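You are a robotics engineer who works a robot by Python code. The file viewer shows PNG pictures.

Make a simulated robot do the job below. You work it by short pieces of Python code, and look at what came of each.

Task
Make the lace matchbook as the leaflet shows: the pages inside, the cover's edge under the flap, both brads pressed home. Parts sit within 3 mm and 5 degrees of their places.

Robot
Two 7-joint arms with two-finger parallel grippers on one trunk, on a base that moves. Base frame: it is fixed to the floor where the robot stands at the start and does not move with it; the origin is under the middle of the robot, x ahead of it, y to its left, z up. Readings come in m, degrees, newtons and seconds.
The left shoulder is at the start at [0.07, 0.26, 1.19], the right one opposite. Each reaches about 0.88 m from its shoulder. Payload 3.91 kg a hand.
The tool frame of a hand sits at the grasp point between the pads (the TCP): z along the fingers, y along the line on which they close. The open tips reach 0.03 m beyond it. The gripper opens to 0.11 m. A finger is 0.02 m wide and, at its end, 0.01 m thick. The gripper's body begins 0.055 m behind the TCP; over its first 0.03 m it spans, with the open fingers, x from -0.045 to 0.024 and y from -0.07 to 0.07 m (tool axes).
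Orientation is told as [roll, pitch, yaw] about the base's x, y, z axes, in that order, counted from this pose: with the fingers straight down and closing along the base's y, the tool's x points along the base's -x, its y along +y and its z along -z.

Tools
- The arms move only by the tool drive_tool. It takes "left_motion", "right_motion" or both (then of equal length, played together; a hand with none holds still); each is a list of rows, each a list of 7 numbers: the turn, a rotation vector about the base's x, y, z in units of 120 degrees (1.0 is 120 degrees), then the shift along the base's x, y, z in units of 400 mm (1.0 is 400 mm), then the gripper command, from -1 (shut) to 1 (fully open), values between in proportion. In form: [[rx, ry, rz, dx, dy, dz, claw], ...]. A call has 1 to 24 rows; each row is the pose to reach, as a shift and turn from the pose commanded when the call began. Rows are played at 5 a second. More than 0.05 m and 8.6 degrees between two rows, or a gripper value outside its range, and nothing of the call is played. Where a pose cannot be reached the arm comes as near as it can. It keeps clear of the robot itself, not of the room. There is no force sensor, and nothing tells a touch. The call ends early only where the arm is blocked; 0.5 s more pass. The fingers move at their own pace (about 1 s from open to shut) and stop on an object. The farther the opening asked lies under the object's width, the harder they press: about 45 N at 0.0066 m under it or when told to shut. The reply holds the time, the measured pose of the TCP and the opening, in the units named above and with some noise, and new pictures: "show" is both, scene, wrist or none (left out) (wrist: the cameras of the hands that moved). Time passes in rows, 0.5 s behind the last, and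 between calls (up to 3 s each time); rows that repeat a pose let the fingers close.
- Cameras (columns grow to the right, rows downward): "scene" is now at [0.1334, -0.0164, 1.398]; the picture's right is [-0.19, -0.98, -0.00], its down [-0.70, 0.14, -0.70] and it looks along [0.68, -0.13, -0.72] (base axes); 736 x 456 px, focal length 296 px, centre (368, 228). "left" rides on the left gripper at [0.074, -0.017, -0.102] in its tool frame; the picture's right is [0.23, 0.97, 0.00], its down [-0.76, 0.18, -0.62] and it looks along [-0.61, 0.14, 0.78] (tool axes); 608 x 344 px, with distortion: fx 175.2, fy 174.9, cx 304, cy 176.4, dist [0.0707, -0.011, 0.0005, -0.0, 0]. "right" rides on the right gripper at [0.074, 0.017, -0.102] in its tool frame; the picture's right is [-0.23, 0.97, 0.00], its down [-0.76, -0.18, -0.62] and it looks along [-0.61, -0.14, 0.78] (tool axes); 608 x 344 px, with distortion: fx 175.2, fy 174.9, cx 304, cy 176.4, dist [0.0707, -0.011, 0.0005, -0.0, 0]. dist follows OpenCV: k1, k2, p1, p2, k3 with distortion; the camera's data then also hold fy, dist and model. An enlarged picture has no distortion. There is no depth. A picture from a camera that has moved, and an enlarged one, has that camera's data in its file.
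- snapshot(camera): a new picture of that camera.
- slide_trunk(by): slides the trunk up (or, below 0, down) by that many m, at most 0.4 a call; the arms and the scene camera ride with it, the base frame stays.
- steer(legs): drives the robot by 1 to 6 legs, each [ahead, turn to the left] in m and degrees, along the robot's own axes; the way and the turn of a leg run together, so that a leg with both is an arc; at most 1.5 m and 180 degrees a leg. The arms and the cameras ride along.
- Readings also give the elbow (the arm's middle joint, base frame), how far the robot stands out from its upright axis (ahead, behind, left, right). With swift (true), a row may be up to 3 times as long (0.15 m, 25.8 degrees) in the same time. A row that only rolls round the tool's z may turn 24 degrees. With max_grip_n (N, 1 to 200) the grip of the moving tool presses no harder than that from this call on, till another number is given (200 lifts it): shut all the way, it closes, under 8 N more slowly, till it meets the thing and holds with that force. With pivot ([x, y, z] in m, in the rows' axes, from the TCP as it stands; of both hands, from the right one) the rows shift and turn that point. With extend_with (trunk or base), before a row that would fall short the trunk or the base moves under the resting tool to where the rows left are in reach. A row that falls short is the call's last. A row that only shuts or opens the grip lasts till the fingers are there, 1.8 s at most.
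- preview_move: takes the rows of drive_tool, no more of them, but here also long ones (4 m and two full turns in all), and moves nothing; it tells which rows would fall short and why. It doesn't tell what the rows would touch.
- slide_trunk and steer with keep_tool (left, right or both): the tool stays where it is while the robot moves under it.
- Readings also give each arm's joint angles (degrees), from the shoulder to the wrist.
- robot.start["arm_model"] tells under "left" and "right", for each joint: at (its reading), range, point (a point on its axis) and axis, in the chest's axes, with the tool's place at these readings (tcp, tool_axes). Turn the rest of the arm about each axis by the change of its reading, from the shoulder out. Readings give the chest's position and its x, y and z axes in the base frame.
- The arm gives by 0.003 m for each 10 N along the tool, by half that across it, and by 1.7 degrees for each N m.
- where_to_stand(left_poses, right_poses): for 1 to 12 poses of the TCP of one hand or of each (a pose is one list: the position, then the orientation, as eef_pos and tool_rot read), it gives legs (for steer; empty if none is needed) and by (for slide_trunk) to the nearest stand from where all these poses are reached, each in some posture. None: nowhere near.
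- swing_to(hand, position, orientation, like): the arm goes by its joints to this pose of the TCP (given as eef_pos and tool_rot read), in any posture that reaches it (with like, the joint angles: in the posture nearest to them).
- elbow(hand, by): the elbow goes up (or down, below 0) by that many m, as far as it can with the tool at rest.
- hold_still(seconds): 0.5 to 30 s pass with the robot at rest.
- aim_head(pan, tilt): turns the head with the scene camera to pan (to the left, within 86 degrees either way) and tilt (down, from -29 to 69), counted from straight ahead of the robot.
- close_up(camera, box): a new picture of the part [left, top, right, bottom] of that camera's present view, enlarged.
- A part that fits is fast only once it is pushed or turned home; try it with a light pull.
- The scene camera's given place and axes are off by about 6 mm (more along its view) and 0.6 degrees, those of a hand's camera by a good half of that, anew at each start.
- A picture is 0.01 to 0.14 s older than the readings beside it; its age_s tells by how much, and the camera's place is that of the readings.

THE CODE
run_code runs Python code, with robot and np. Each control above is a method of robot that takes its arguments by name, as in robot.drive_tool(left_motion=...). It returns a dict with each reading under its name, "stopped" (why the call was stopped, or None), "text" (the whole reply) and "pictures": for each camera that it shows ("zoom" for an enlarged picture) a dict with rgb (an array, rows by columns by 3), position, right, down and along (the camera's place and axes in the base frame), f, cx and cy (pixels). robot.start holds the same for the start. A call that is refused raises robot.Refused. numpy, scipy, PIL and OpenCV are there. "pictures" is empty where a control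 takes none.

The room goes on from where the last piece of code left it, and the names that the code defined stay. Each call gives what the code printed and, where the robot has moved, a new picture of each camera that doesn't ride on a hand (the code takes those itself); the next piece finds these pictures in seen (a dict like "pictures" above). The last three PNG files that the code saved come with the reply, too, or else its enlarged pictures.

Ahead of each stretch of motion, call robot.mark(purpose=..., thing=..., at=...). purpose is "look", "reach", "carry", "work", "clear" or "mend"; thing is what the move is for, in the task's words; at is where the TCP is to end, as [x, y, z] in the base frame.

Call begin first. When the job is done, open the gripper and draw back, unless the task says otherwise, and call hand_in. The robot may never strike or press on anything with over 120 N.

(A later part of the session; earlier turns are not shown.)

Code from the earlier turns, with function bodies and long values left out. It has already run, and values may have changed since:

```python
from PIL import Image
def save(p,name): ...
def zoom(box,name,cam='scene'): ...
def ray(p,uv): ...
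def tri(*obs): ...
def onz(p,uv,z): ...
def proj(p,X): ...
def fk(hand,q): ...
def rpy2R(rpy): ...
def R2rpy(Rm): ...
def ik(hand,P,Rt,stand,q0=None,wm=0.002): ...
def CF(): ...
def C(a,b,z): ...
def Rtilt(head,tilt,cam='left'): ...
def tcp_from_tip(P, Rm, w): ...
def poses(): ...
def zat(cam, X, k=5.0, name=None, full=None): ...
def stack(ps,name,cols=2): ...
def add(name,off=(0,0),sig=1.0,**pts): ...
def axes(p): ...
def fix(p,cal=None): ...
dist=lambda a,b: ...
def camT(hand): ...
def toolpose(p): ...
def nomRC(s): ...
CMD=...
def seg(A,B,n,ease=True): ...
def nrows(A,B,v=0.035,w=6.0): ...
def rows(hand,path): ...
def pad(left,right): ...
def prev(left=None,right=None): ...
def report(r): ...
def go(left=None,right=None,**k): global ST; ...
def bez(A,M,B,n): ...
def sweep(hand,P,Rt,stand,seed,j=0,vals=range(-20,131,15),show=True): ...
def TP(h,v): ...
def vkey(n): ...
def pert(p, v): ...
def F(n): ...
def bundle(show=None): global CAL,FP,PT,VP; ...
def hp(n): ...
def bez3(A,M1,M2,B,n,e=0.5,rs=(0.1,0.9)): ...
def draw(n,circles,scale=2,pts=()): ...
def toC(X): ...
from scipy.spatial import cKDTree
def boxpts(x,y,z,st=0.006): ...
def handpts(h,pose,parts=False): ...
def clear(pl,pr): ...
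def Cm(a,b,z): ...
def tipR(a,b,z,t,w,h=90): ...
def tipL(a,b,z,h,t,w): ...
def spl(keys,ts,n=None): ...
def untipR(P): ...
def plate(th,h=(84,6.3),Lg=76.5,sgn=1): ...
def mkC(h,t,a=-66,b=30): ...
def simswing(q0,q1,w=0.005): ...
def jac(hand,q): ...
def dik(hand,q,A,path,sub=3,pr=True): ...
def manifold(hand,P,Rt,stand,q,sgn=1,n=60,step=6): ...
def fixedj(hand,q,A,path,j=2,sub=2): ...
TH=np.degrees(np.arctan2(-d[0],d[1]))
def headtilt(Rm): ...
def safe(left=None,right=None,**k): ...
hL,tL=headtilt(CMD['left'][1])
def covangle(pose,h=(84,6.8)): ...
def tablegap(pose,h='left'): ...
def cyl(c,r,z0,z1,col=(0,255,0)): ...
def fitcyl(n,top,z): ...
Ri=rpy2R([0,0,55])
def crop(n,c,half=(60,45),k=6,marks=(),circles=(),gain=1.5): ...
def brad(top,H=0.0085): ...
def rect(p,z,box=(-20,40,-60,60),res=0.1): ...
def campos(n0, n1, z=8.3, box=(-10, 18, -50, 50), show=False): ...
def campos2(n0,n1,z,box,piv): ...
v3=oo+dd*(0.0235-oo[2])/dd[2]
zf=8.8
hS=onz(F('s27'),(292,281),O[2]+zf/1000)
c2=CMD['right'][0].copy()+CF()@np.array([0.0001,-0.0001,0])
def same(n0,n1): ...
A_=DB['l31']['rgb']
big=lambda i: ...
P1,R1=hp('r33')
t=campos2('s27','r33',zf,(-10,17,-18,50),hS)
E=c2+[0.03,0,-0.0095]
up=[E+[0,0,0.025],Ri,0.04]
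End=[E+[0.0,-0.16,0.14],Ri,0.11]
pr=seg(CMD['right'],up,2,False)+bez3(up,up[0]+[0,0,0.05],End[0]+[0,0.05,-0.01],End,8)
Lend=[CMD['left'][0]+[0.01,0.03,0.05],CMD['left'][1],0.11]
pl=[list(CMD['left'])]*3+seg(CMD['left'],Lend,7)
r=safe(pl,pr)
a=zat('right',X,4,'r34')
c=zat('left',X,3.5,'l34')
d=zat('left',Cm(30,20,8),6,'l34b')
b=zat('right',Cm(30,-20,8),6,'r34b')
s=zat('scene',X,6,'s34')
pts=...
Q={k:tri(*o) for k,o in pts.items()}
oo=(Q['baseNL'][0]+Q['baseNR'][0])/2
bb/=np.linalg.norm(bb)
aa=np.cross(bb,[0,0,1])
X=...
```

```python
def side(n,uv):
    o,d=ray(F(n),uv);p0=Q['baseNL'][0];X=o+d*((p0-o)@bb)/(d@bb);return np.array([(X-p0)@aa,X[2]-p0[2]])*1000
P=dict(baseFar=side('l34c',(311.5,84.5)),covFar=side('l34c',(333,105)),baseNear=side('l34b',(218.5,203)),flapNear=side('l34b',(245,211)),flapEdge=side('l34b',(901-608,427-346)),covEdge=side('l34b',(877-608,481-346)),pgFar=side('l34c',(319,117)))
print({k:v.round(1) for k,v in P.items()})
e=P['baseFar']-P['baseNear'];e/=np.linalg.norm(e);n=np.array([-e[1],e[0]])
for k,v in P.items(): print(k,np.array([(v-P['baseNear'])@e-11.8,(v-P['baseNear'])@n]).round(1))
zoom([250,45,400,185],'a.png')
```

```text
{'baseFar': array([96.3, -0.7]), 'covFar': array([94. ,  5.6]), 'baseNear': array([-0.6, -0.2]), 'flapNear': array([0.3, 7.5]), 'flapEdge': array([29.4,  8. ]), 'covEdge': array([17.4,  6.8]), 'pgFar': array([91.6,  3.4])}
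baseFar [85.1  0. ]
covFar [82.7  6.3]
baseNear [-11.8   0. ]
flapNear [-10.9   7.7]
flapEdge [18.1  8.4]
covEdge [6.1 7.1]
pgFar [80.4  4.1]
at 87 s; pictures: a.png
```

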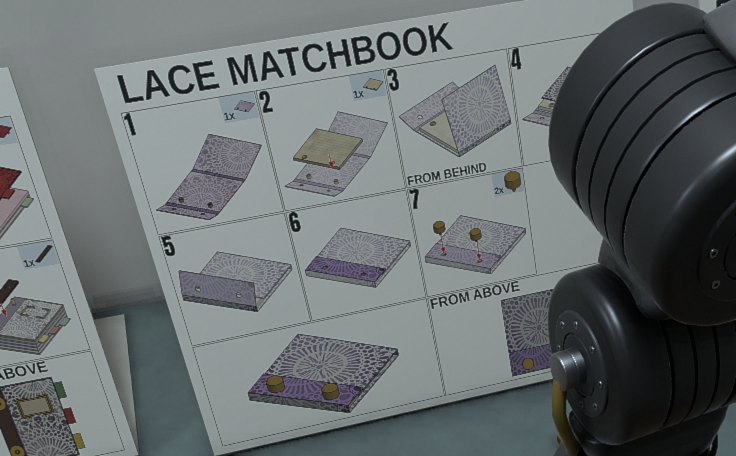

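```python
hLb=hL+TH
O=np.r_[(oo+aa*0.0118)[:2],0.7997];TH=np.degrees(np.arctan2(aa[1],aa[0]));hL=hLb-TH;print(O,TH,hL,toC(Q['bradL'][0]),toC(Q['bradR'][0]),toC(Q['covFL'][0]))
HLp=tipL(6,45,2.0,hL,53,0);HUp=tipL(4,52,24,hL,53,0)
pl=bez3(CMD['left'],CMD['left'][0]*0.5+HUp[0]*0.5+[0,0,0.01],HUp[0]+[0,0,0.01],HLp,12,e=1.0,rs=(0,0.6))
RD=[Cm(68,-8,7.2+29-1.0-4.0),Ri,0.0]
pr=bez3(CMD['right'],CMD['right'][0]*0.4+RD[0]*0.6+[0,0,0.03],RD[0]+[0,0,0.035],RD,12,e=1.0,rs=(0,0.6))
clear(pl,pr)
bl=np.array([Cm(0+7.5*np.cos(t),28+7.5*np.sin(t),17.5) for t in np.linspace(0,6.28,30)])
print('left to brad',[round(cKDTree(handpts('left',p)).query(bl)[0].min()*1000,1) for p in pl[-5:]])
prev(pl,pr)
```

```text
[ 0.6129 -0.0015  0.7997] 3.776745051571158 -76.30005149704255 [-0.5 28.2 16.7] [ -0.2 -27.7  16.6] [81.1 51.1  9.1]
gap, left low, right low: [(176, 41, 146), (164, 42, 137), (146, 42, 124), (124, 43, 106), (103, 42, 86), (84, 42, 66), (56, 38, 47), (38, 27, 31), (29, 18, 18), (25, 10, 8), (23, 5, 3), (23, 4, 1)]
left to brad [np.float64(22.6), np.float64(11.1), np.float64(3.7), np.float64(1.6), np.float64(1.3)]
every row is in reach
at 87 s; pictures: scene
```

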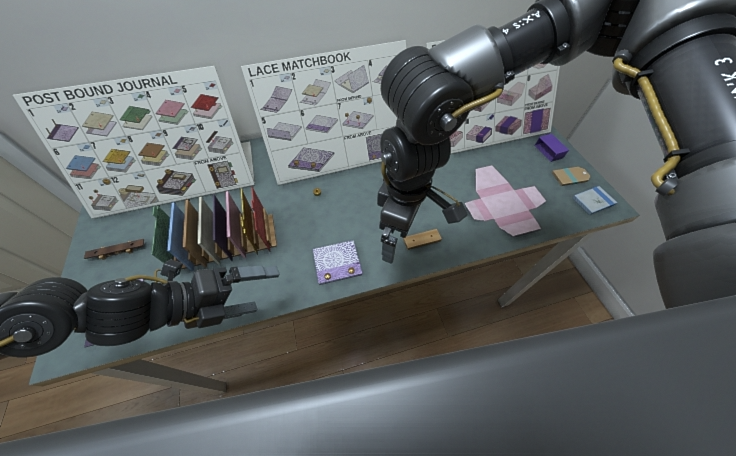

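```python
HLp=tipL(0,29,11.8,hL,53,0);HUp=tipL(-2,36,32,hL,53,0)
pl=bez3(CMD['left'],CMD['left'][0]*0.5+HUp[0]*0.5+[0,0,0.015],HUp[0]+[0,0,0.01],HLp,12,e=1.0,rs=(0,0.55))
RD=[Cm(67,-16,30.8),Ri,0.0]
pr=bez3(CMD['right'],CMD['right'][0]*0.4+RD[0]*0.6+[0,0,0.03],RD[0]+[0,0,0.035],RD,12,e=1.0,rs=(0,0.55))
clear(pl,pr)
robot.mark(purpose='reach',thing='cover',at=RD[0].tolist())
r=safe(pl,pr)
def profile(tag):
    a=zat('left',Cm(82,50,4),6,tag+'a');b=zat('left',Cm(0,48,5),6,tag+'b');c=zat('left',Cm(35,20,8),2,tag+'c')
    stack([crop(tag+'a',proj(F(tag+'a'),Cm(83,50.8,4)),(60,45),5,gain=1.6),b,c],'a.png')
profile('l35')
```

```text
gap, left low, right low: [(176, 42, 146), (164, 44, 137), (145, 47, 123), (121, 49, 106), (99, 51, 86), (78, 52, 66), (50, 46, 47), (34, 36, 30), (27, 27, 17), (23, 20, 8), (22, 15, 3), (21, 13, 1)]
left [0.6036 0.0469 0.8439] err mm [-2.   2.4  4.7] deg [-0.2 -0.4  0.2] open 0.0 [ 49.7  40.3 -93.8 116.4 -14.5 -22.5 -35. ] elb [0.51 0.48 1.05]
right [ 0.6792 -0.0152  0.8349] err mm [-1.6 -2.1  4.4] deg [-0.2 -0.1  0. ] open 0.0001 [  86.7   -2.9 -119.6   84.8  -60.6   -0.7  123.3] elb [ 0.65 -0.22  1.22]
t 89.6 chest [0.2004, 0.0002, 1.2528] stopped None
at 90 s; pictures: scene, a.png
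```

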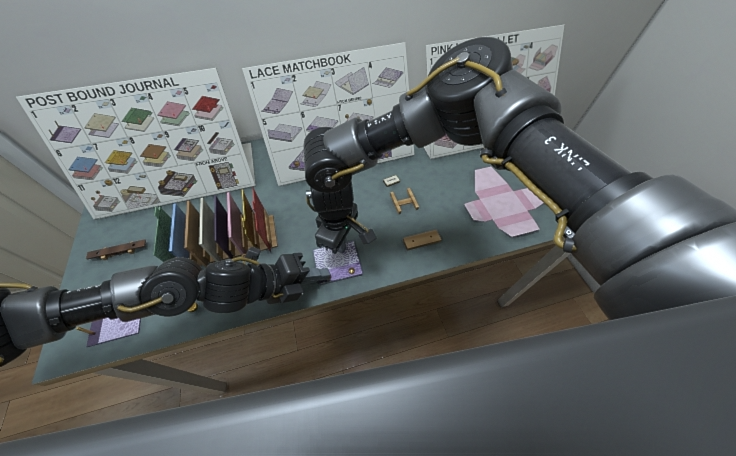

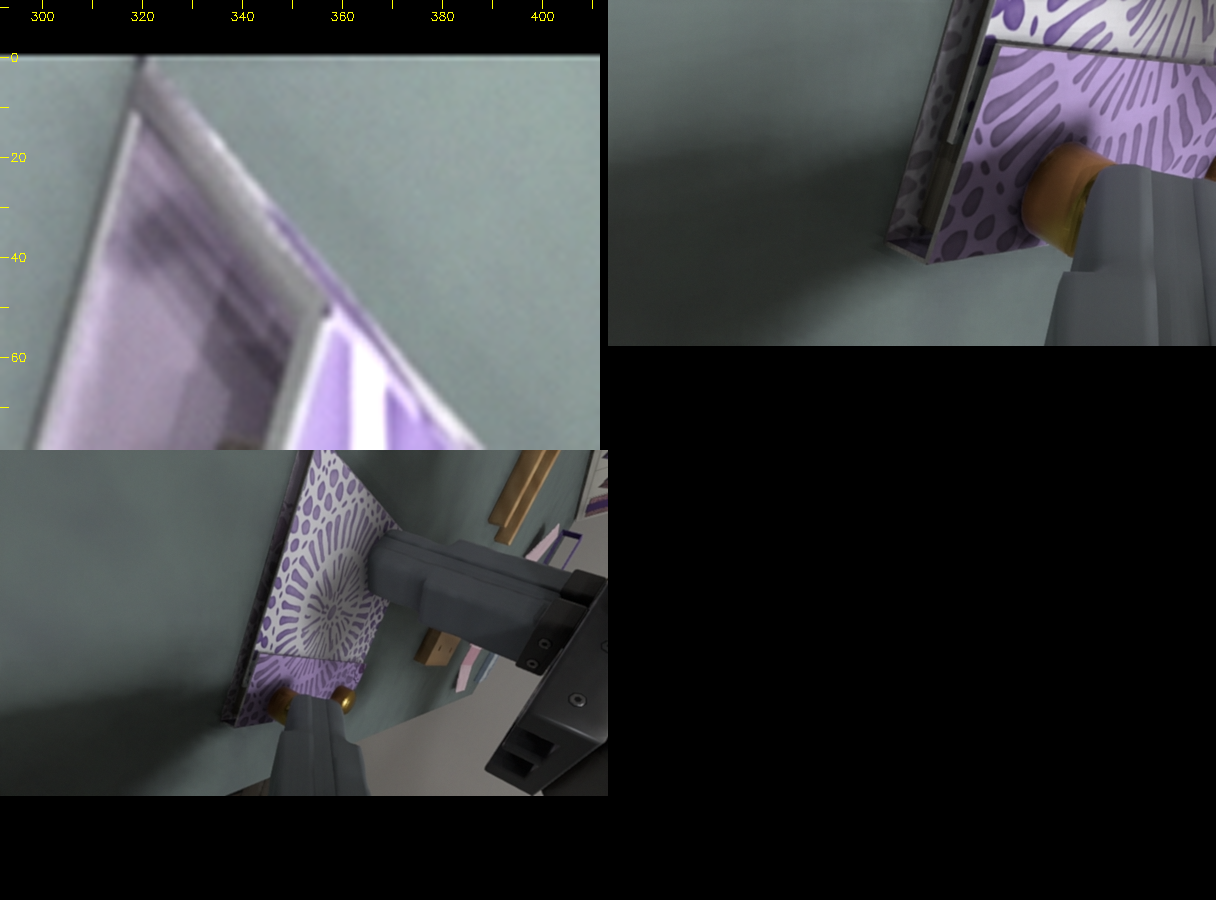

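```python
def sideC(n,uv):
    o,d=ray(F(n),uv);p0=Cm(0,50.8,0);bv=CF()[:,1];return toC(o+d*((p0-o)@bv)/(d@bv))[[0,2]]
print('far',sideC('l35a',(320,3)),sideC('l35a',(357,51)),'near',sideC('l35b',(886-608,241)),sideC('l35b',(928-608,264)),'flap edge',sideC('l35b',(997-608,46)),'cover edge',sideC('l35b',(952-608,143)))
robot.mark(purpose='work',thing='cover',at=(RD[0]+CF()@np.array([0.004,0,0])).tolist())
c3=RD[0].copy()
r=safe(None,[[c3+CF()@np.array([x/1000,-0.0012*min(1,x/2),0]),Ri,0.0] for x in (1.3,2.7,4.0)])
profile('l36')
```

```text
far [84.8 -0.7] [81.8  5.1] near [-10.7   0.2] [-10.2   7.9] flap edge [19.4  7.9] cover edge [6.  5.8]
left [0.6038 0.0466 0.8438] err mm [-1.8  2.1  4.6] deg [-0.4 -0.5  0.3] open 0.0 [ 49.6  40.3 -93.8 116.4 -14.4 -22.5 -35. ] elb [0.51 0.48 1.05]
right [ 0.6816 -0.015   0.8362] err mm [-3.3 -1.   5.7] deg [-0.   0.1 -0. ] open 0.0001 [  86.8   -2.9 -119.5   84.2  -60.6    0.   122.7] elb [ 0.65 -0.22  1.22]
t 90.5 chest [0.1985, 0.001, 1.2541] stopped None
at 91 s; pictures: scene, a.png
```

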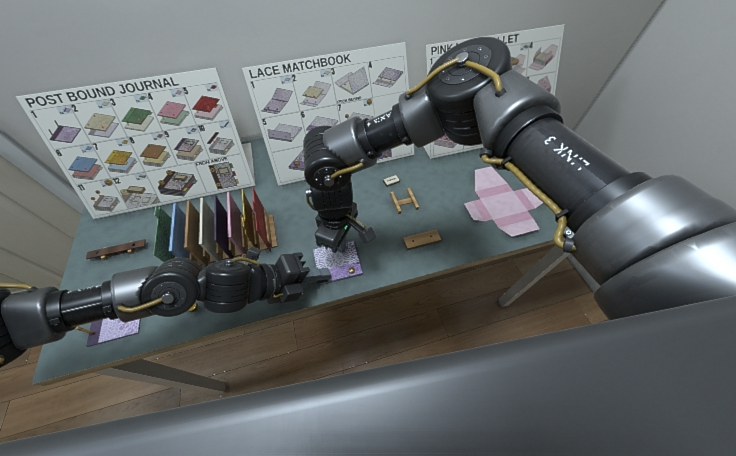

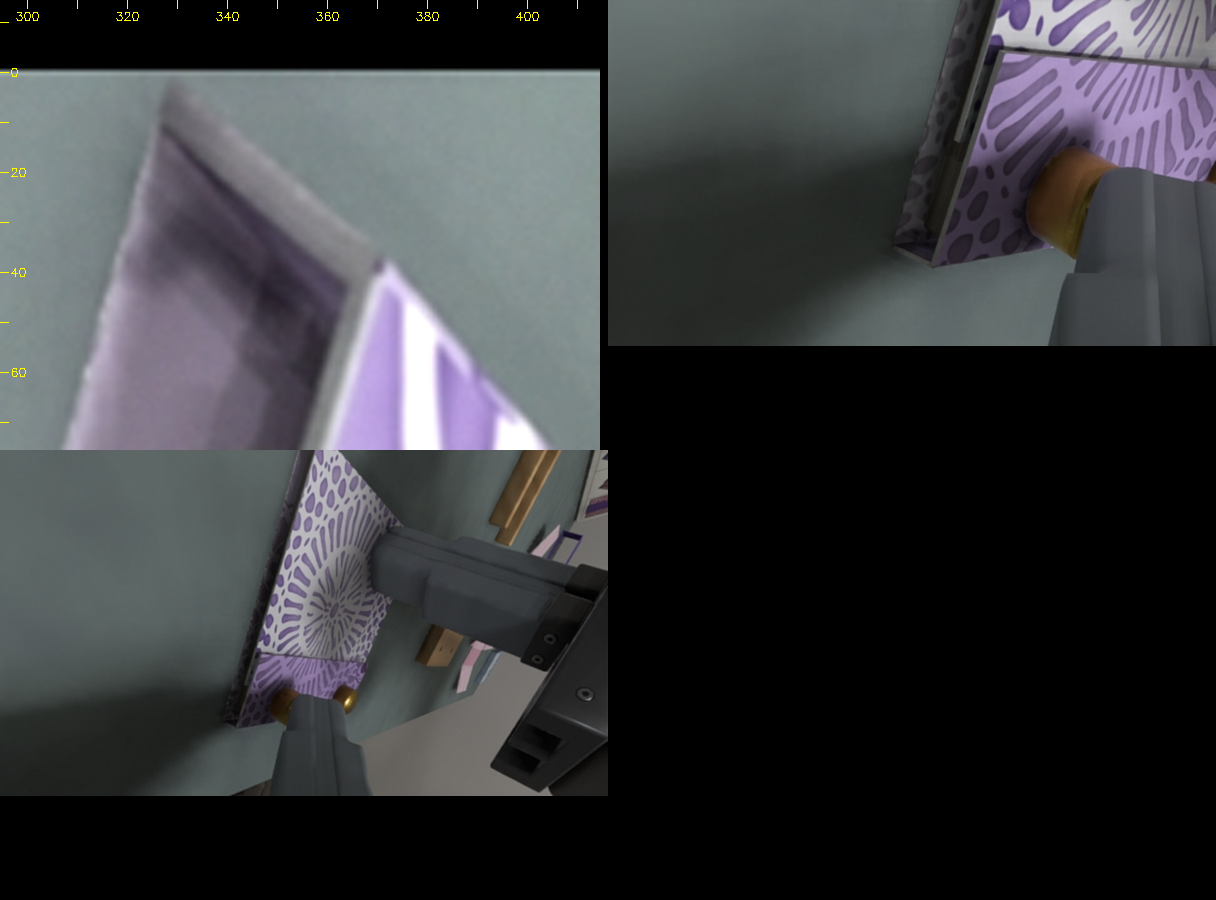

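```python
print('far',sideC('l36a',(329.5,4)),sideC('l36a',(371,38)))
r=safe(None,[[c3+CF()@np.array([x/1000,-0.0012,0]),Ri,0.0] for x in (5.3,6.6)])
profile('l37')
```

```text
far [84.5  0.2] [82.7  6. ]
left [0.6057 0.0458 0.8441] err mm [0.1 1.3 4.9] deg [-0.4 -0.3  0.2] open 0.0 [ 49.6  40.3 -93.8 116.4 -14.4 -22.5 -35. ] elb [0.51 0.48 1.05]
right [ 0.6874 -0.013   0.8357] err mm [-0.1  0.9  5.2] deg [ 0.1  0.1 -0. ] open 0.0001 [  86.8   -3.  -119.6   83.1  -60.5    0.4  121.9] elb [ 0.65 -0.21  1.22]
t 91.2 chest [0.2004, 0.0008, 1.2529] stopped None
at 91 s; pictures: scene, a.png
```

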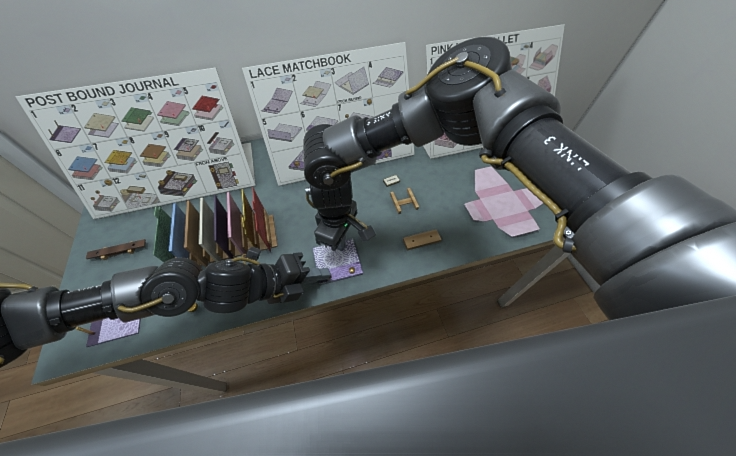

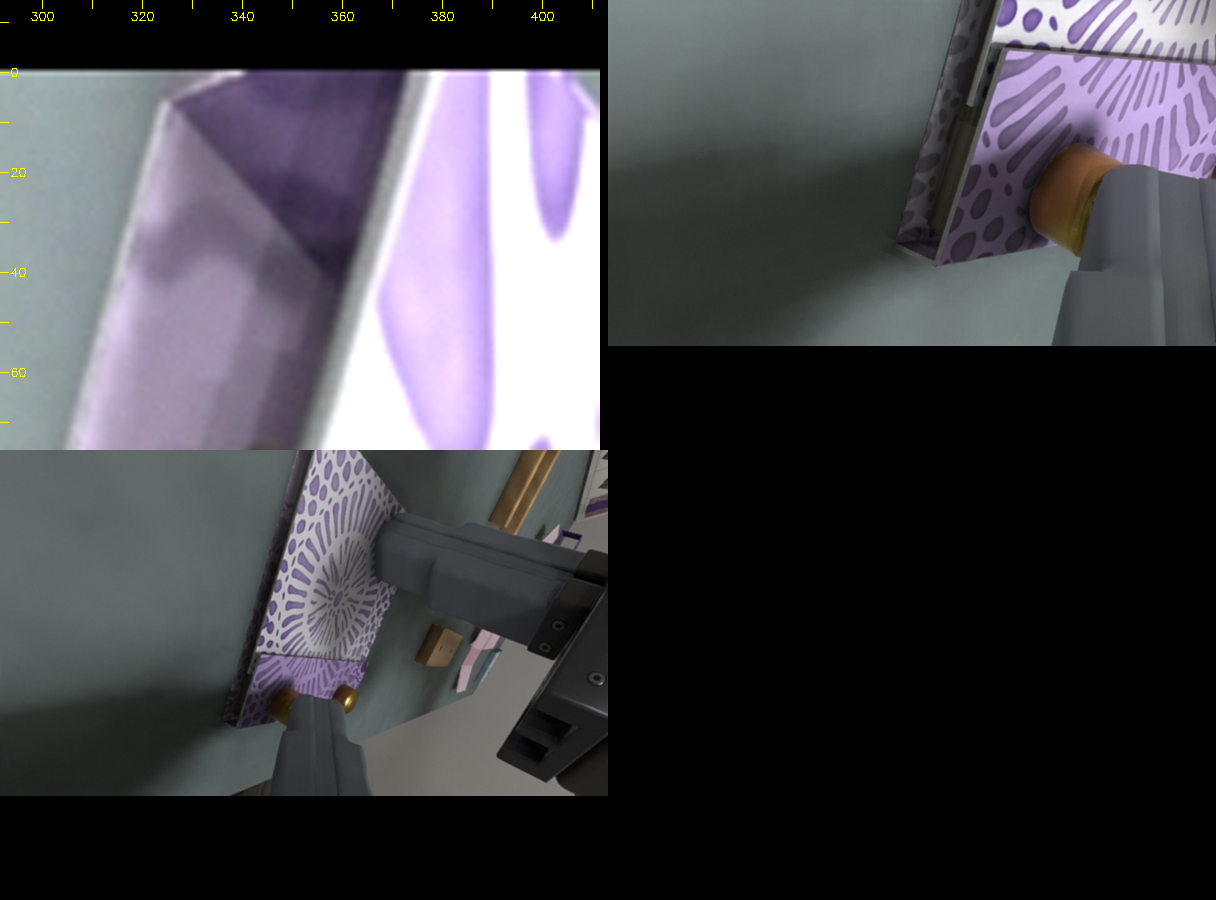

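```python
print('edge-base',sideC('l37b',(971-608,106))-sideC('l37b',(895-608,243)),'was',sideC('l35b',(952-608,143))-sideC('l35b',(886-608,241)))
robot.mark(purpose='clear',thing='cover',at=(CMD['right'][0]+[0,0,0.015]).tolist())
c4=CMD['right'][0].copy()
r=safe(None,[[c4+[0,0,z/1000],Ri,0.0] for z in (3,7,15)])
profile('l38')
```

```text
edge-base [21.8  5.2] was [16.7  5.6]
left [0.6058 0.0454 0.844 ] err mm [0.2 0.9 4.8] deg [-0.4 -0.2  0.1] open 0.0 [ 49.6  40.3 -93.8 116.4 -14.5 -22.4 -34.9] elb [0.51 0.48 1.05]
right [ 0.6857 -0.0139  0.8454] err mm [-1.8 -0.  -0.1] deg [ 0.1  0.1 -0. ] open 0.0001 [  87.7   -2.6 -118.6   84.7  -61.4    0.3  122.9] elb [ 0.65 -0.22  1.22]
t 92.3 chest [0.2008, 0.0003, 1.2534] stopped None
at 92 s; pictures: scene, a.png
```

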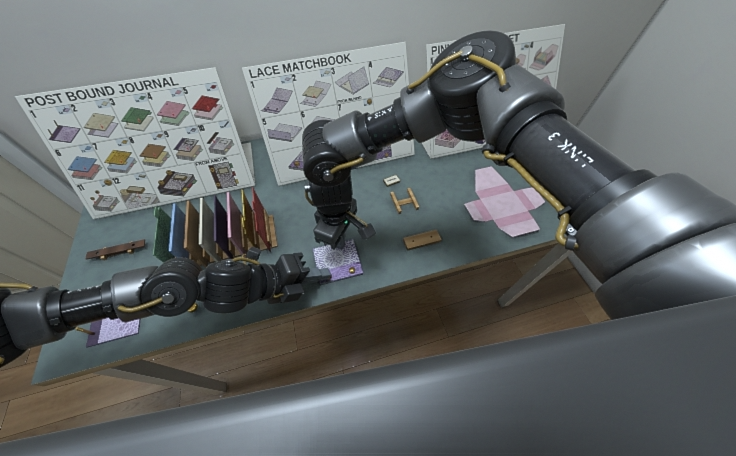

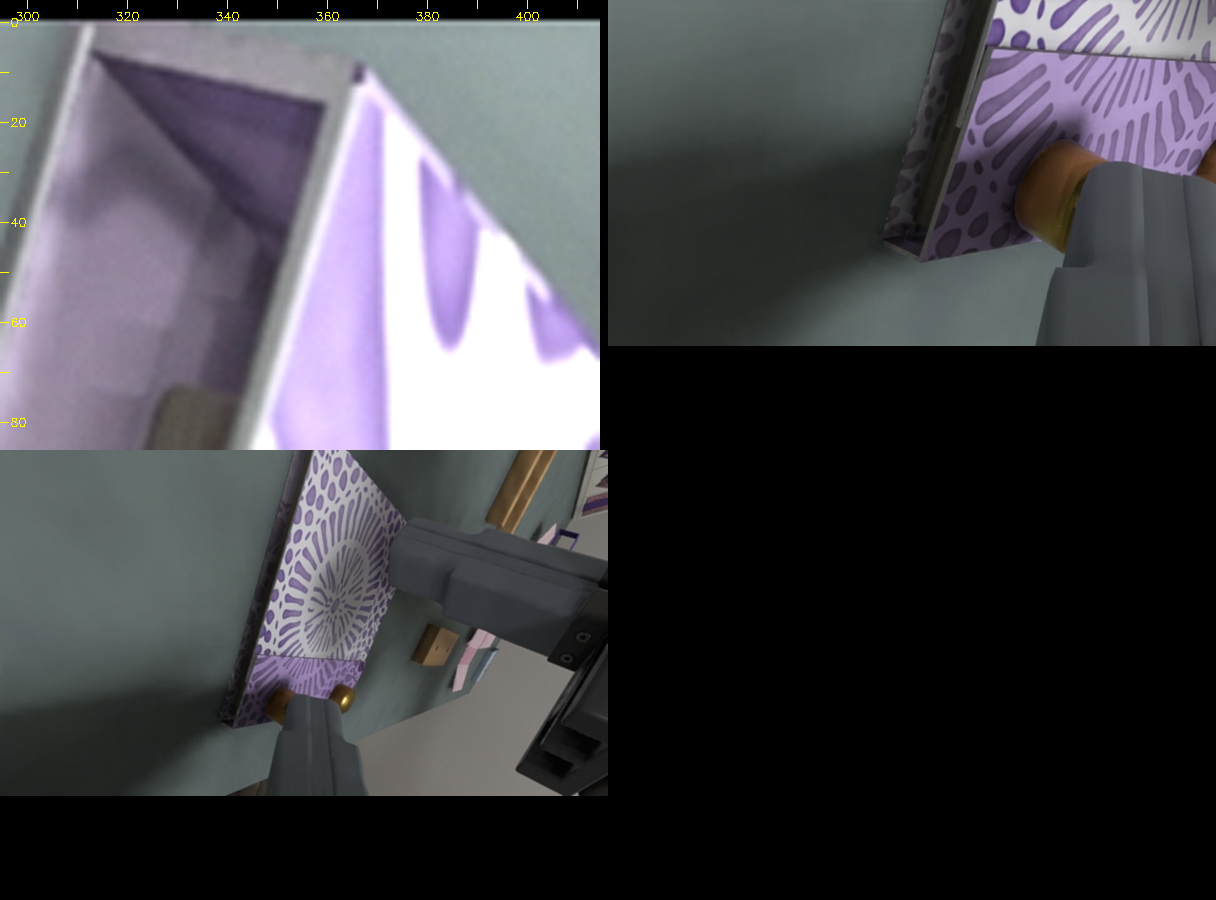

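```python
i0,i1=sideC('l38a',(313,6.5)),sideC('l38a',(359.5,17));b0=sideC('l38a',(296,58));n0=sideC('l38b',(882-608,240))
print('inner face',i0,i1,'base line',b0,n0)
e=i0-n0;e/=np.linalg.norm(e);dv=i1-i0;print('lean mm',dv@e,'deg',np.degrees(np.arcsin(dv@e/np.linalg.norm(dv))))
dv=sideC('l38b',(921-608,261))-n0;print('flap lean',dv@e,np.degrees(np.arcsin(dv@e/np.linalg.norm(dv))))
```

```text
inner face [84.8 -2. ] [84.8  3.6] base line [80.7 -2.2] [-11.2  -0.7]
lean mm -0.07582638125487826 deg -0.775832926655166
flap lean 0.501099890408268 3.922847590644271
at 92 s; pictures: none, as the robot has not moved
```

```python
robot.mark(purpose='clear',thing='lace matchbook',at=End[0].tolist())
upL=[CMD['left'][0]+[0,0.002,0.022],CMD['left'][1],0.0]
pl=seg(CMD['left'],upL,3,False)+bez3(upL,upL[0]+[0,0.02,0.03],Lend[0]+[0.01,-0.03,0],Lend,8,rs=(0.35,1.0))
pr=bez3(CMD['right'],CMD['right'][0]+[0,-0.01,0.06],End[0]+[0.01,0.04,-0.02],End,11,rs=(0.3,1.0))
clear(pl,pr)
r=safe(pl,pr)
X=Cm(36,0,5)
a=zat('right',X,5,'r39');c=zat('left',Cm(82,50,4),6,'l39a');d=zat('left',Cm(0,20,8),6,'l39b');b=zat('left',X,3.2,'l39')
s=zat('scene',X,6,'s39');stack([a,b,c,d],'a.png');save(s,'b.png')
stack([crop('l39a',proj(F('l39a'),Cm(82,50.8,4)),(60,45),5,gain=1.6),crop('l39b',proj(F('l39b'),Cm(-2,45,5)),(60,45),5,gain=1.6)],'c.png')
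```

```text
gap, left low, right low: [(31, 21, 26), (34, 28, 39), (35, 35, 55), (42, 43, 72), (64, 52, 89), (94, 62, 105), (123, 61, 120), (145, 57, 131), (165, 52, 140), (174, 46, 145), (180, 41, 149)]
left [0.5601 0.1634 0.9106] err mm [-0.8 -0.7  0.2] deg [ 0.1 -0.2  0.1] open 0.1098 [ 53.3  63.5 -92.7 133.6 -18.1 -16.  -33.6] elb [0.43 0.58 1.13]
right [ 0.6098 -0.1313  0.9797] err mm [-0.6  1.4  1. ] deg [ 0.1 -0.2 -0.1] open 0.1099 [ 103.9   18.3 -110.5  125.4  -69.4    1.5  140.1] elb [ 0.63 -0.35  1.32]
t 94.9 chest [0.2009, -0.0002, 1.2494] stopped None
at 95 s; pictures: scene, a.png, b.png, c.png
```

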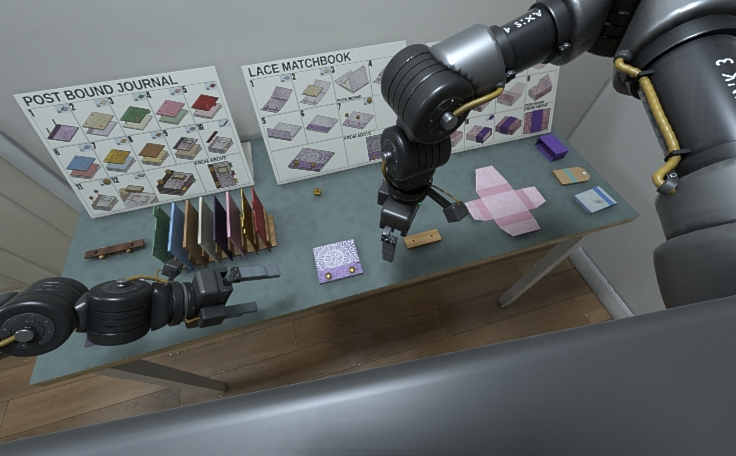

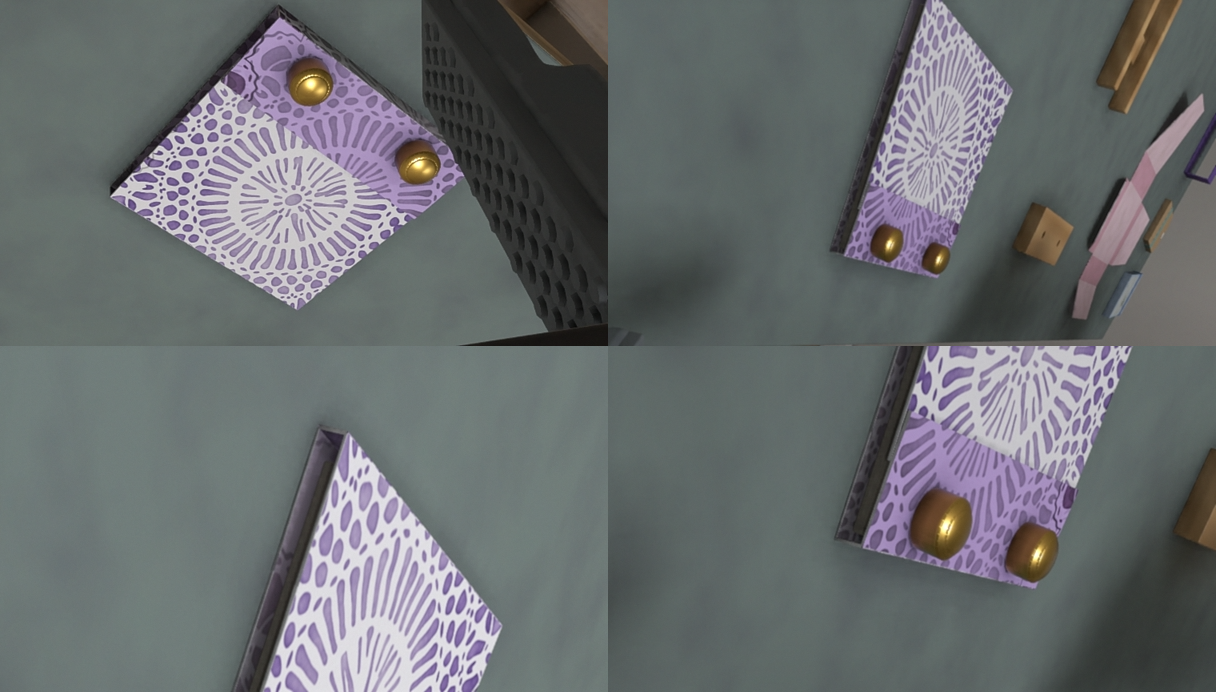

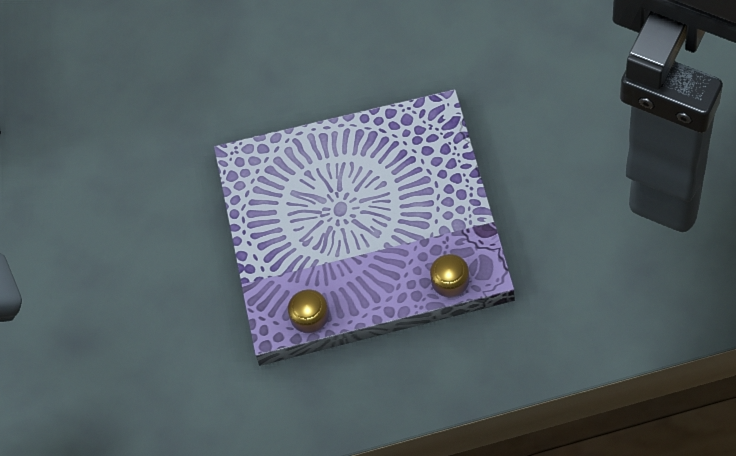

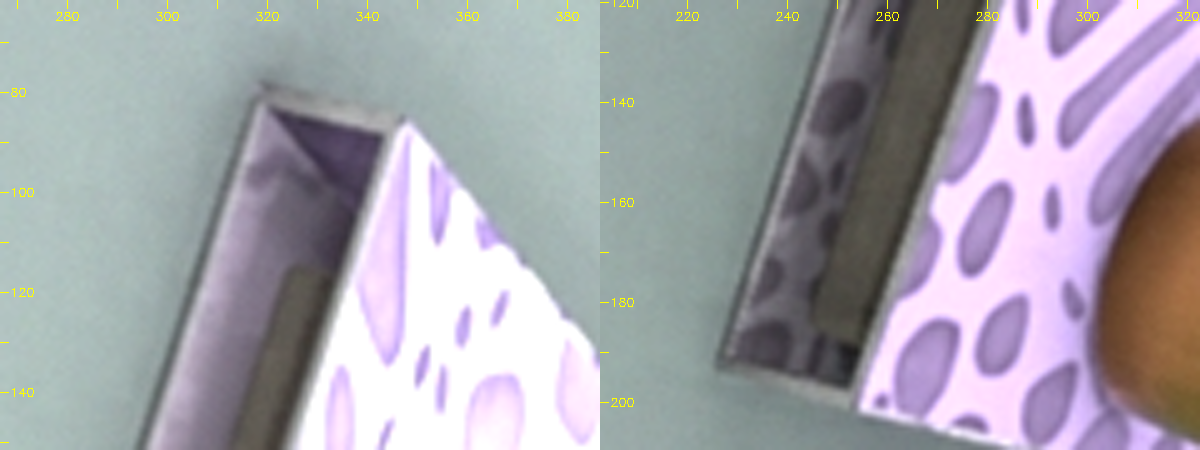

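```python
P=dict(baseFar=sideC('l39a',(319.5,80.5)),covFar=sideC('l39a',(346.5,86)),baseNear=sideC('l39b',(227.5,192.5)),flapNear=sideC('l39b',(254,200.5)),flapEdge=sideC('l39b',(910-608,417-346)),covEdge=sideC('l39b',(889-608,461-346)))
e=P['baseFar']-P['baseNear'];e/=np.linalg.norm(e);n=np.array([-e[1],e[0]])
for k,v in P.items(): print(k,np.array([(v-P['baseNear'])@e,(v-P['baseNear'])@n]).round(1))
for k,o in dict(L=((F('s39'),(308,305)),(F('l39b'),(956-608,529-346)),(F('r39'),(418,166))),R=((F('s39'),(449,269)),(F('l39b'),(1043-608,556-346)),(F('r39'),(310,86)))).items(): print('brad',k,toC(tri(*o)[0]))
```

```text
baseFar [96.3  0. ]
covFar [96.3  6.3]
baseNear [0. 0.]
flapNear [0.8 7.7]
flapEdge [29.5  8.8]
covEdge [19.7  7.2]
brad L [ 0.6 25.3 16.9]
brad R [  2.1 -30.4  16.7]
at 95 s; pictures: none, as the robot has not moved
```

Request:
hand_in()

```text
Handed in.
```

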